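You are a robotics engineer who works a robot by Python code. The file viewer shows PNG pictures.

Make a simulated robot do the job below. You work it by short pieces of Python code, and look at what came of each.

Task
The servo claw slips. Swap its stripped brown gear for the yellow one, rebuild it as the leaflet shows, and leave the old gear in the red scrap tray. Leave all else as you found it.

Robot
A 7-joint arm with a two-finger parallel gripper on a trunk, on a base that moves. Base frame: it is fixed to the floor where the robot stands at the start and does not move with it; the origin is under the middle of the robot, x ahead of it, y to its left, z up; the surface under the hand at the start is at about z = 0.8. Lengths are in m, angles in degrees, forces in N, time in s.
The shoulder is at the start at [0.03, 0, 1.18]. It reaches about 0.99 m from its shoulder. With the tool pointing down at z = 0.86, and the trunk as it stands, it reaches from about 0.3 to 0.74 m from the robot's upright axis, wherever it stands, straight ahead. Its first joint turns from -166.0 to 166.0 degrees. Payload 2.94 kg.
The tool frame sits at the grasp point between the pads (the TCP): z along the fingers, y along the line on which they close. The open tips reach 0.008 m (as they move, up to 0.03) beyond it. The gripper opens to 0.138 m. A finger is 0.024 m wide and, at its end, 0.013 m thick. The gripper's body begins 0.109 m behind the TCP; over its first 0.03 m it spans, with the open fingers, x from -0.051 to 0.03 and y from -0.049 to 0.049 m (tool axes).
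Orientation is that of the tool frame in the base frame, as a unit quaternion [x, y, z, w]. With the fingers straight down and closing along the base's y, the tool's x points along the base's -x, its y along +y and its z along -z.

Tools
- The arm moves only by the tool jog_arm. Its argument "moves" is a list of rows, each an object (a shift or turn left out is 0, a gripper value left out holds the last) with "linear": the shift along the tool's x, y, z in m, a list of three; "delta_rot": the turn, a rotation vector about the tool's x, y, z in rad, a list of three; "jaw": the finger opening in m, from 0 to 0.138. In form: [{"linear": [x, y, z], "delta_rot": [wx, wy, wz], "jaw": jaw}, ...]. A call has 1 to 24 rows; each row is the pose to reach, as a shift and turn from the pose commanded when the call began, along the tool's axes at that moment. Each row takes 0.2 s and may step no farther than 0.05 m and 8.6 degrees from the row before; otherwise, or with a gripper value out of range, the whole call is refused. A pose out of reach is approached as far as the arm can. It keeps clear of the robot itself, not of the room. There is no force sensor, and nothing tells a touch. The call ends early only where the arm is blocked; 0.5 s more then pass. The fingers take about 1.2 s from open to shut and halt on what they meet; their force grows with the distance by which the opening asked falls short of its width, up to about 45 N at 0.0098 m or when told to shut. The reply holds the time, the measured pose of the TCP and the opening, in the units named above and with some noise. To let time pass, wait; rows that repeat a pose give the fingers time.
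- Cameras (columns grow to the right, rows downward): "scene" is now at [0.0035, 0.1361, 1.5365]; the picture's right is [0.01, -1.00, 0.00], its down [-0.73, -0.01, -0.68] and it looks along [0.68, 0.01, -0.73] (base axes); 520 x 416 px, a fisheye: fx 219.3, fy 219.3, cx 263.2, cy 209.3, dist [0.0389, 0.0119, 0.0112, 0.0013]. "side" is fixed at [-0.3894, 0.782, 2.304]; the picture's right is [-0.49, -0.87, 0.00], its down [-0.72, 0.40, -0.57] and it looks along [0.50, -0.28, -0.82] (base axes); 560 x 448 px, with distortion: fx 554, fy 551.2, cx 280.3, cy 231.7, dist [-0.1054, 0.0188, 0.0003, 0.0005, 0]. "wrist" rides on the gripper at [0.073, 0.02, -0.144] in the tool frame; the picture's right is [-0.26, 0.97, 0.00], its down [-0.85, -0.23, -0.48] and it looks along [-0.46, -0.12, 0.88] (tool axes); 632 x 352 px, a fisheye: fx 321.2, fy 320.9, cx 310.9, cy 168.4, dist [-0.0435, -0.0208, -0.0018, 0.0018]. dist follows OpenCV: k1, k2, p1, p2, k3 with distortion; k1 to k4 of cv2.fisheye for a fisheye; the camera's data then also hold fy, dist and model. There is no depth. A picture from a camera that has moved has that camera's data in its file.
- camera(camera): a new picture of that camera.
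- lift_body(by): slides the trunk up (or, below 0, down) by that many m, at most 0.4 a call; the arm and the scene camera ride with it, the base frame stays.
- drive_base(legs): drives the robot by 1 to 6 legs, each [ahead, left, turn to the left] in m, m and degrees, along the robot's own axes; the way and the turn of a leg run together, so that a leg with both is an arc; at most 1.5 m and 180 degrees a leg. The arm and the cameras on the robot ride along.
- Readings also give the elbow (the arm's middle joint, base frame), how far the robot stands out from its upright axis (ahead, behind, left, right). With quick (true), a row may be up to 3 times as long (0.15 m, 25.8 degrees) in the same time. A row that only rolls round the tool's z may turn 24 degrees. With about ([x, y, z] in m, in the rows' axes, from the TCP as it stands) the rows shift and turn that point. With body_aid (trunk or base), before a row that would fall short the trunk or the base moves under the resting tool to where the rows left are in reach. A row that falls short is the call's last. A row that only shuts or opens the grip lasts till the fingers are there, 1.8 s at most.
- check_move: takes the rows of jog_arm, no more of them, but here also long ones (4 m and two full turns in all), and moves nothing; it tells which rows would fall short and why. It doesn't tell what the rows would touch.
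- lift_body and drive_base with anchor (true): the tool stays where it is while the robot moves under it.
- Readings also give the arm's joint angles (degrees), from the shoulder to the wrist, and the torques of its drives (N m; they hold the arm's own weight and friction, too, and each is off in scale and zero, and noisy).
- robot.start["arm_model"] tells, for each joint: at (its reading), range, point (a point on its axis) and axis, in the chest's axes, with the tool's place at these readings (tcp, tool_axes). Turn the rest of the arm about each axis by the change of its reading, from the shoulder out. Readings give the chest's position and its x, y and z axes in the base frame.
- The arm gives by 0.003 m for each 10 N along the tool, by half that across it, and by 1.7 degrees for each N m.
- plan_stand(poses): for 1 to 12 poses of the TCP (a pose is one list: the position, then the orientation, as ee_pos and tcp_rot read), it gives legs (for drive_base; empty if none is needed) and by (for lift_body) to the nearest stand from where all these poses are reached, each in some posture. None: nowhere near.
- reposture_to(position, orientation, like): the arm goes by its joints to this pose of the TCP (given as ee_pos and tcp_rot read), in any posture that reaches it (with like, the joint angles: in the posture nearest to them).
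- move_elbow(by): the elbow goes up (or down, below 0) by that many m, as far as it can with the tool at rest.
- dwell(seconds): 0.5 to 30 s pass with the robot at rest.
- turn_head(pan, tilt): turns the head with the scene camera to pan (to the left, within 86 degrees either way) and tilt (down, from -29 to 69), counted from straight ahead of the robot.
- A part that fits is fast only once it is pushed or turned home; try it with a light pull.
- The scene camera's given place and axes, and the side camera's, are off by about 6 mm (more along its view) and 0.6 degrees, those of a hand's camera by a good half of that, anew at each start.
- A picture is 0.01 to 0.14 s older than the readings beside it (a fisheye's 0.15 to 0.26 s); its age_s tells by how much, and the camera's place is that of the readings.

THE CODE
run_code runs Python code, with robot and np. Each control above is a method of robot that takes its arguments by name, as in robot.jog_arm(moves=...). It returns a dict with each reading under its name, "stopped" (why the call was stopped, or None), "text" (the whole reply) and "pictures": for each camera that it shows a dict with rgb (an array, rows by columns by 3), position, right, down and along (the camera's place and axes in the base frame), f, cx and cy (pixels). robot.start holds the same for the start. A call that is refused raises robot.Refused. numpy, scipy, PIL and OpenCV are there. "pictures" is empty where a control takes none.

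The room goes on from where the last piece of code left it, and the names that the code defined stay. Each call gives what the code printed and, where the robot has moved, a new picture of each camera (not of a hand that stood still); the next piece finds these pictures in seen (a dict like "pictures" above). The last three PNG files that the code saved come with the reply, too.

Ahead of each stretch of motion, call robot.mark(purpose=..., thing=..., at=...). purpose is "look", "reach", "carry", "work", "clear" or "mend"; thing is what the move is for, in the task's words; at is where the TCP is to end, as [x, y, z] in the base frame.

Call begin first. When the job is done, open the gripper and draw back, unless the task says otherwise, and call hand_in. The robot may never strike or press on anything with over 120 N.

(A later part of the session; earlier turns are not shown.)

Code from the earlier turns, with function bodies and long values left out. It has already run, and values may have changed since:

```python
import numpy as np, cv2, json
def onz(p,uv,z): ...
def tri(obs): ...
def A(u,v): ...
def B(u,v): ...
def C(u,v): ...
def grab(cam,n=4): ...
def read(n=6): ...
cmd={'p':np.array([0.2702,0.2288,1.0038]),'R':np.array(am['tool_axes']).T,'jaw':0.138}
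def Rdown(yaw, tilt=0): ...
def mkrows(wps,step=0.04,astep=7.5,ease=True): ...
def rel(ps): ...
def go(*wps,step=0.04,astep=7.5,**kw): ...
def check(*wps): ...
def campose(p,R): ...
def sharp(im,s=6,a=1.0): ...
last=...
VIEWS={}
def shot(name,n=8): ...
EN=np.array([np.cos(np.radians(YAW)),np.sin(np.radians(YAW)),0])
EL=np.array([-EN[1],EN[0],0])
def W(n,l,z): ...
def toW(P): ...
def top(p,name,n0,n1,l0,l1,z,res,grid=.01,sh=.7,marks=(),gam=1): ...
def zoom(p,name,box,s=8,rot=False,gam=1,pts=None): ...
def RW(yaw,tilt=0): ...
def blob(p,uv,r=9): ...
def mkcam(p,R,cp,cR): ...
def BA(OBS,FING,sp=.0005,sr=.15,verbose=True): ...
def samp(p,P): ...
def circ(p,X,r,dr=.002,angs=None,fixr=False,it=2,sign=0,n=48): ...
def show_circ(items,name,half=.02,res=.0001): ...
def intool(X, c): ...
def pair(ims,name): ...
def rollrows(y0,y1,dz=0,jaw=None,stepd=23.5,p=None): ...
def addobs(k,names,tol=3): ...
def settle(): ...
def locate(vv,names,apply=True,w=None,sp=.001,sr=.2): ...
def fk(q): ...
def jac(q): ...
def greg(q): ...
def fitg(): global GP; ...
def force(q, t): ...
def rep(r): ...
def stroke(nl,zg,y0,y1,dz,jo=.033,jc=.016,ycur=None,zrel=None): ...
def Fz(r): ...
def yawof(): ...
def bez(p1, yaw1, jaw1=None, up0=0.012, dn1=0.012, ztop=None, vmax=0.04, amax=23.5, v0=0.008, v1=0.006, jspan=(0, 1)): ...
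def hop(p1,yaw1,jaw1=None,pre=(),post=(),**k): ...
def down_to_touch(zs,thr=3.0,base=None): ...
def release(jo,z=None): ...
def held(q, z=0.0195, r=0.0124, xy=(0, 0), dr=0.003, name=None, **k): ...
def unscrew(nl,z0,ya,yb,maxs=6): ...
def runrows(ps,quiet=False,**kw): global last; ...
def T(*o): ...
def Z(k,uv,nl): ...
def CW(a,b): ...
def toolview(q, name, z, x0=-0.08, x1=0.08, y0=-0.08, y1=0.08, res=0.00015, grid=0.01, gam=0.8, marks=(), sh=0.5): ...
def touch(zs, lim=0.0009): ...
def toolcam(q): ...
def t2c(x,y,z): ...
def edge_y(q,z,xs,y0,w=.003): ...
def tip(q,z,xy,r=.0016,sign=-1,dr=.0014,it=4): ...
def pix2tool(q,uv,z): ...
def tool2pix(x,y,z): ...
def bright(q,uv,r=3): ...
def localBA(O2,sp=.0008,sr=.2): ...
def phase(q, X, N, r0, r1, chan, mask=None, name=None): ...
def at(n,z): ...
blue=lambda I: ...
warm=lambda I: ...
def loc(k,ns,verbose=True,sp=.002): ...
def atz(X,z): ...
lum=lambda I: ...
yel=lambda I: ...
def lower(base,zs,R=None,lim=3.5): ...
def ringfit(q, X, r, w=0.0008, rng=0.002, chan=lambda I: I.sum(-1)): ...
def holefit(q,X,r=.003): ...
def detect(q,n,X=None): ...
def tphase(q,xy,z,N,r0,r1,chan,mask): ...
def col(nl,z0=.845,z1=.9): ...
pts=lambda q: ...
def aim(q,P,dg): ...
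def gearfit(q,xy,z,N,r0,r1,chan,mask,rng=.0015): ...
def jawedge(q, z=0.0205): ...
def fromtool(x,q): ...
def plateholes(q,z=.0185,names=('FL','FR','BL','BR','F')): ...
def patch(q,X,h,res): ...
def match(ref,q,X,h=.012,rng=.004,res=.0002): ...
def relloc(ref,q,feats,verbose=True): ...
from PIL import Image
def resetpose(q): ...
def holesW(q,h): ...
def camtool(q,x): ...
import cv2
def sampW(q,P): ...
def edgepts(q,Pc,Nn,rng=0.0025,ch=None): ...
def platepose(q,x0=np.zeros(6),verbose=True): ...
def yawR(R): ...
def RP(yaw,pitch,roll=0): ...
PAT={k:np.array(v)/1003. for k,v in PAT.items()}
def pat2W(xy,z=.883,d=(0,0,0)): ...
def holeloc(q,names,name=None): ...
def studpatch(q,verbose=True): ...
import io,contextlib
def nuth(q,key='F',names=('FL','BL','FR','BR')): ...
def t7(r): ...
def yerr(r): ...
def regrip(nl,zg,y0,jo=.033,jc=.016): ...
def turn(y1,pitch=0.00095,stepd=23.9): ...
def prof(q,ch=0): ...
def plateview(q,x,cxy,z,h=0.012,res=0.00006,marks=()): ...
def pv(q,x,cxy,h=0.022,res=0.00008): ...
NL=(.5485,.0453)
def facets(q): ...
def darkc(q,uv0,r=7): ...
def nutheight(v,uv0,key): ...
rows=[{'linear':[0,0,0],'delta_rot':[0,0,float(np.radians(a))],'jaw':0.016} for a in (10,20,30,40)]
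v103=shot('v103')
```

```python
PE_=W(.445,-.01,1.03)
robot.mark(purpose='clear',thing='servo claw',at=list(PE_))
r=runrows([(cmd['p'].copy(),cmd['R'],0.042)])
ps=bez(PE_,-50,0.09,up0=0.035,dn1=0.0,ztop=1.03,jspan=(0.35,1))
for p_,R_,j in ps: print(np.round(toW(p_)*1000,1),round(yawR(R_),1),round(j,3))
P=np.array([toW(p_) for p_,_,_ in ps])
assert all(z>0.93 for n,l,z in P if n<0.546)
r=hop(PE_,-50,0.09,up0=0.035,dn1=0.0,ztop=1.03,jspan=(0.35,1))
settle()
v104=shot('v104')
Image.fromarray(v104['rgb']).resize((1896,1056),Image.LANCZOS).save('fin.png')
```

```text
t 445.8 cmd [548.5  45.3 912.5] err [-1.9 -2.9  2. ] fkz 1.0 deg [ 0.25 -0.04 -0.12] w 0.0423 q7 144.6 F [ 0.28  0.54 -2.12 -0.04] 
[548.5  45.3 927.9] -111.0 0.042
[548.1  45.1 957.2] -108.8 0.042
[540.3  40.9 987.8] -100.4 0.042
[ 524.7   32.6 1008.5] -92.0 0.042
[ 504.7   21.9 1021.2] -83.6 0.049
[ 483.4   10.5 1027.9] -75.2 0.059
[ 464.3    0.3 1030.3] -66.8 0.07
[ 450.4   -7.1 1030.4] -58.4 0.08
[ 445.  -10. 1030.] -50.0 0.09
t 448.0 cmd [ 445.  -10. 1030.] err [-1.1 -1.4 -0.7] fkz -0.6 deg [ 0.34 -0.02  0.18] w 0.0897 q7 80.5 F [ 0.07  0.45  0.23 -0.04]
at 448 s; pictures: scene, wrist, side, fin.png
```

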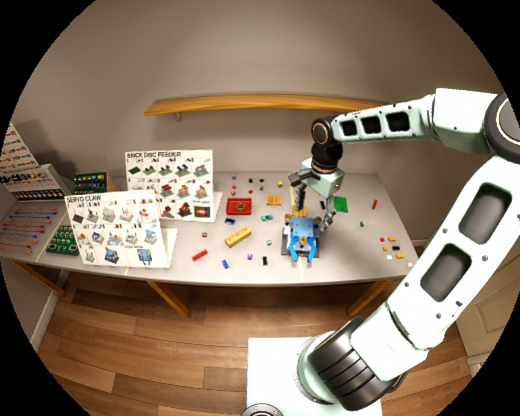

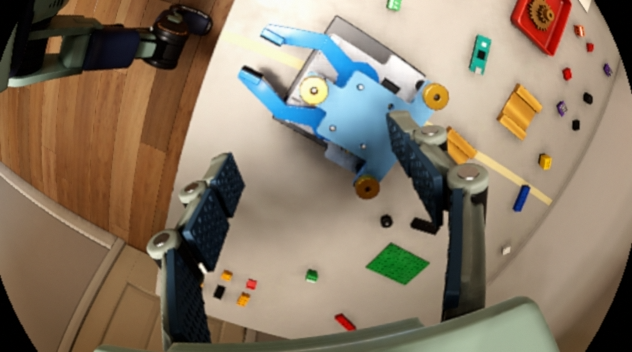

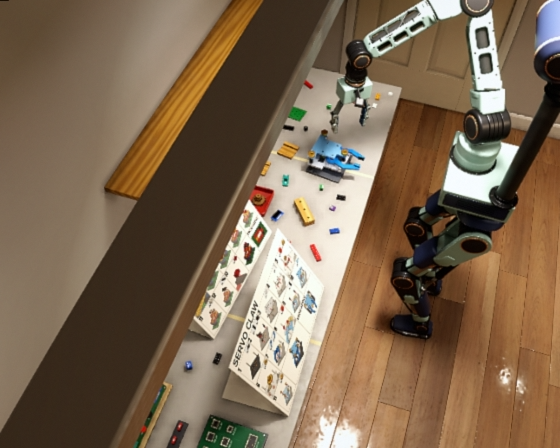

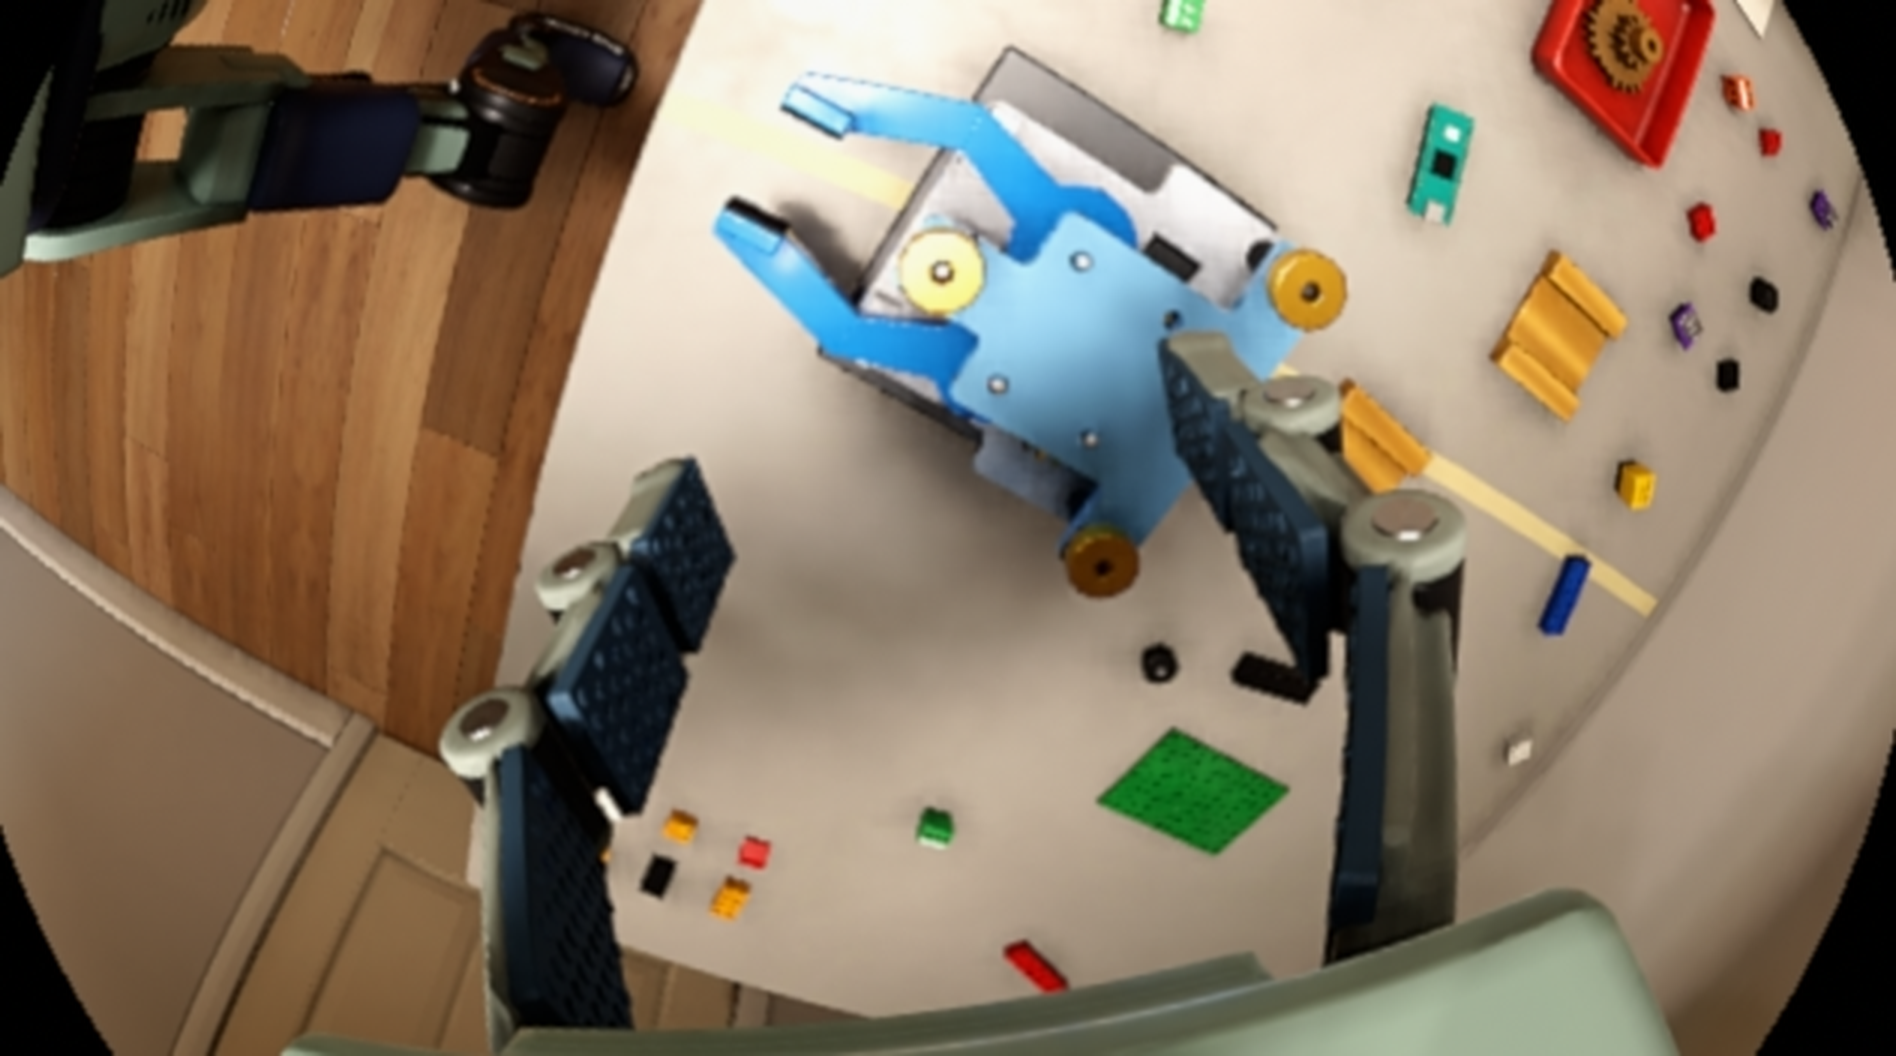

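```python
for v in ['v1','v2']: print(v,np.round(toW(VIEWS[v]['tp'])*1000,1),round(yawR(VIEWS[v]['tR'])))
def topimg(q,z,n0=.35,n1=.59,l0=-.11,l1=.09,res=0.0003):
    N,L=np.meshgrid(np.arange(n1,n0,-res),np.arange(l1,l0,-res),indexing='ij')
    P=W(0,0,z)+N.reshape(-1,1)*EN+L.reshape(-1,1)*EL
    im=np.clip(sampW(q,P),0,255).reshape(*N.shape,3).astype(np.uint8).copy()
    for i in range(0,N.shape[0],int(0.03/res)):
        for j in range(0,N.shape[1],int(0.03/res)): cv2.drawMarker(im,(j,i),(255,0,255),cv2.MARKER_CROSS,8,1)
    return im
Image.fromarray(np.hstack([topimg(VIEWS['v1'],.867),topimg(v104,.867)])).save('cmp.png')
s0=robot.start['pictures']['side']['rgb']; s1=grab('side',4); s1=s1['rgb'] if isinstance(s1,dict) else s1
box=(130,50,420,448)
Image.fromarray(np.hstack([np.array(Image.fromarray(np.asarray(s).astype(np.uint8)).crop(box).resize((870,1194),Image.LANCZOS)) for s in (s0,s1)])).save('side.png')
```

```text
v1 [ 419.7    0.2 1021.2] 0
v2 [445.  -0. 975.] -62
at 448 s; pictures: cmp.png, side.png
```

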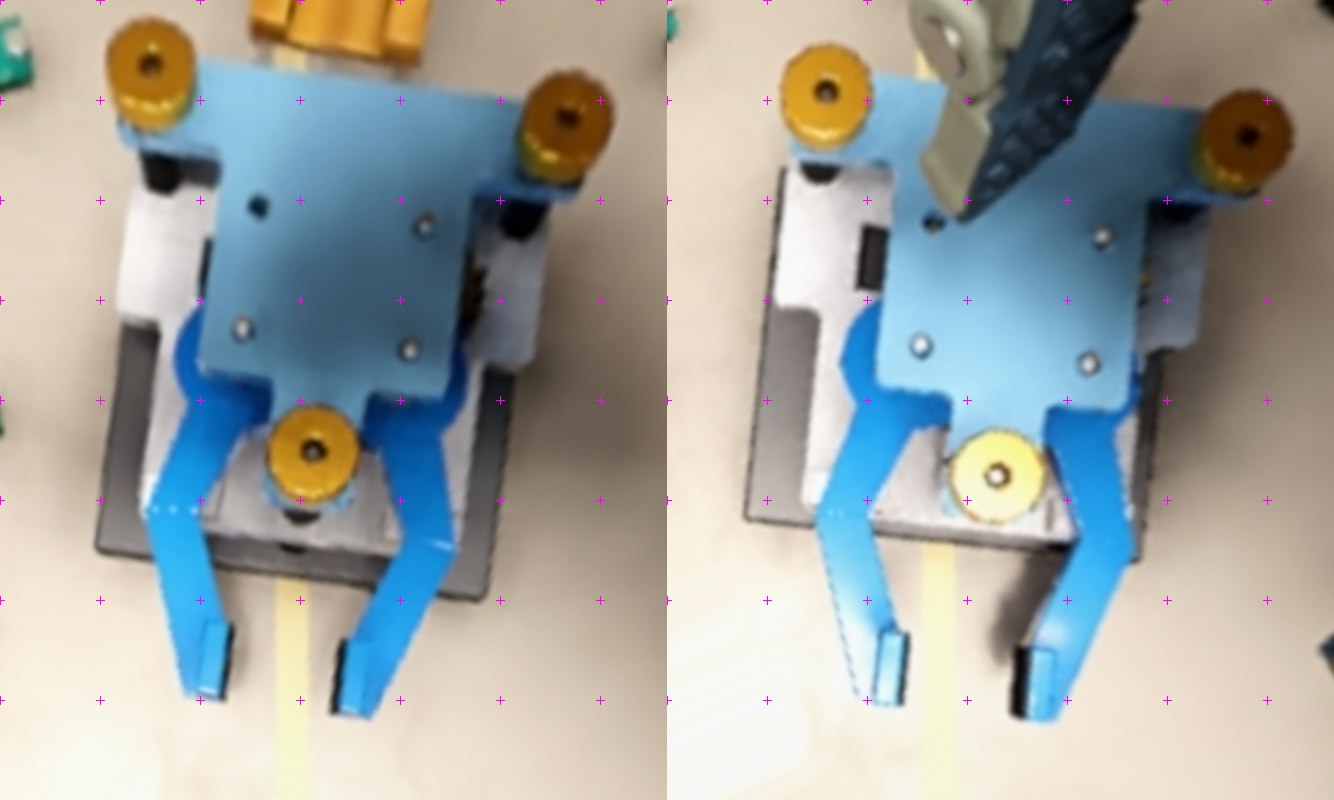

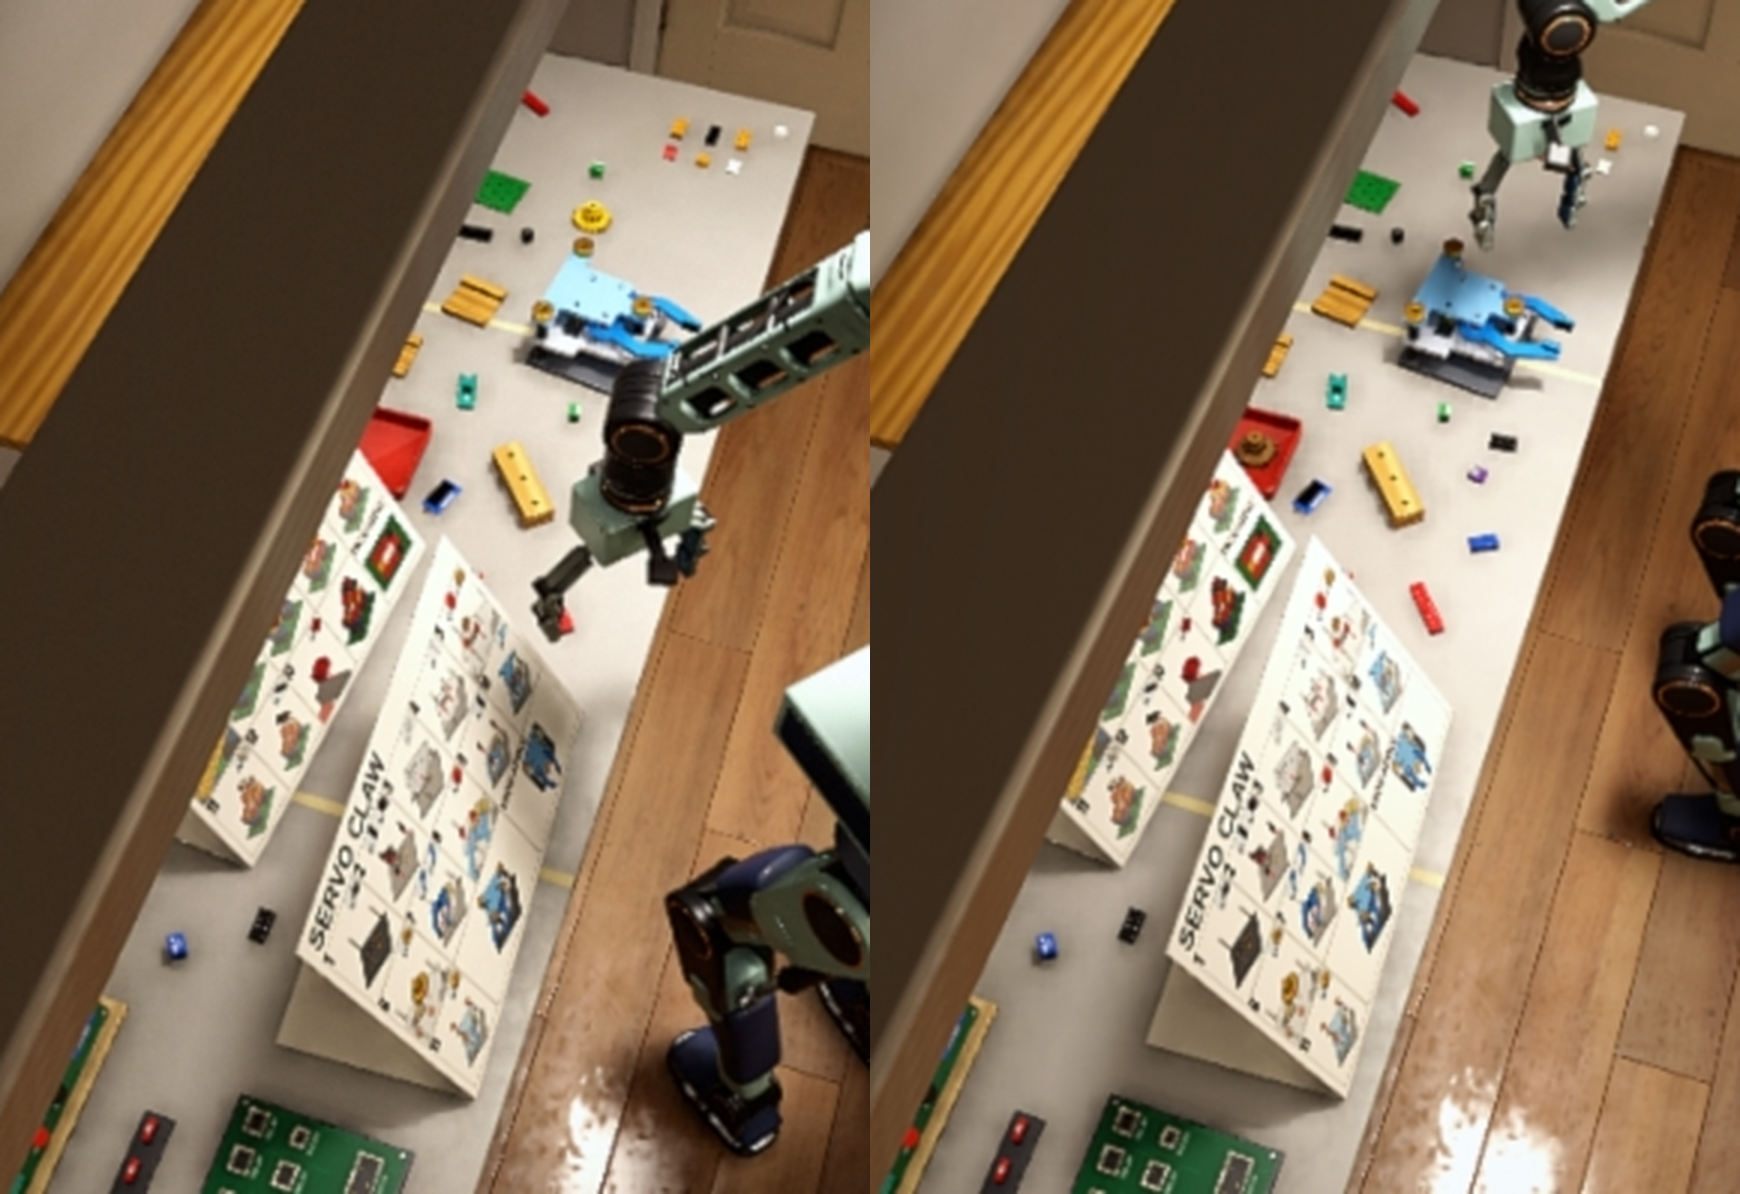

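Request:
hand_in()

```text
Handed in.
```

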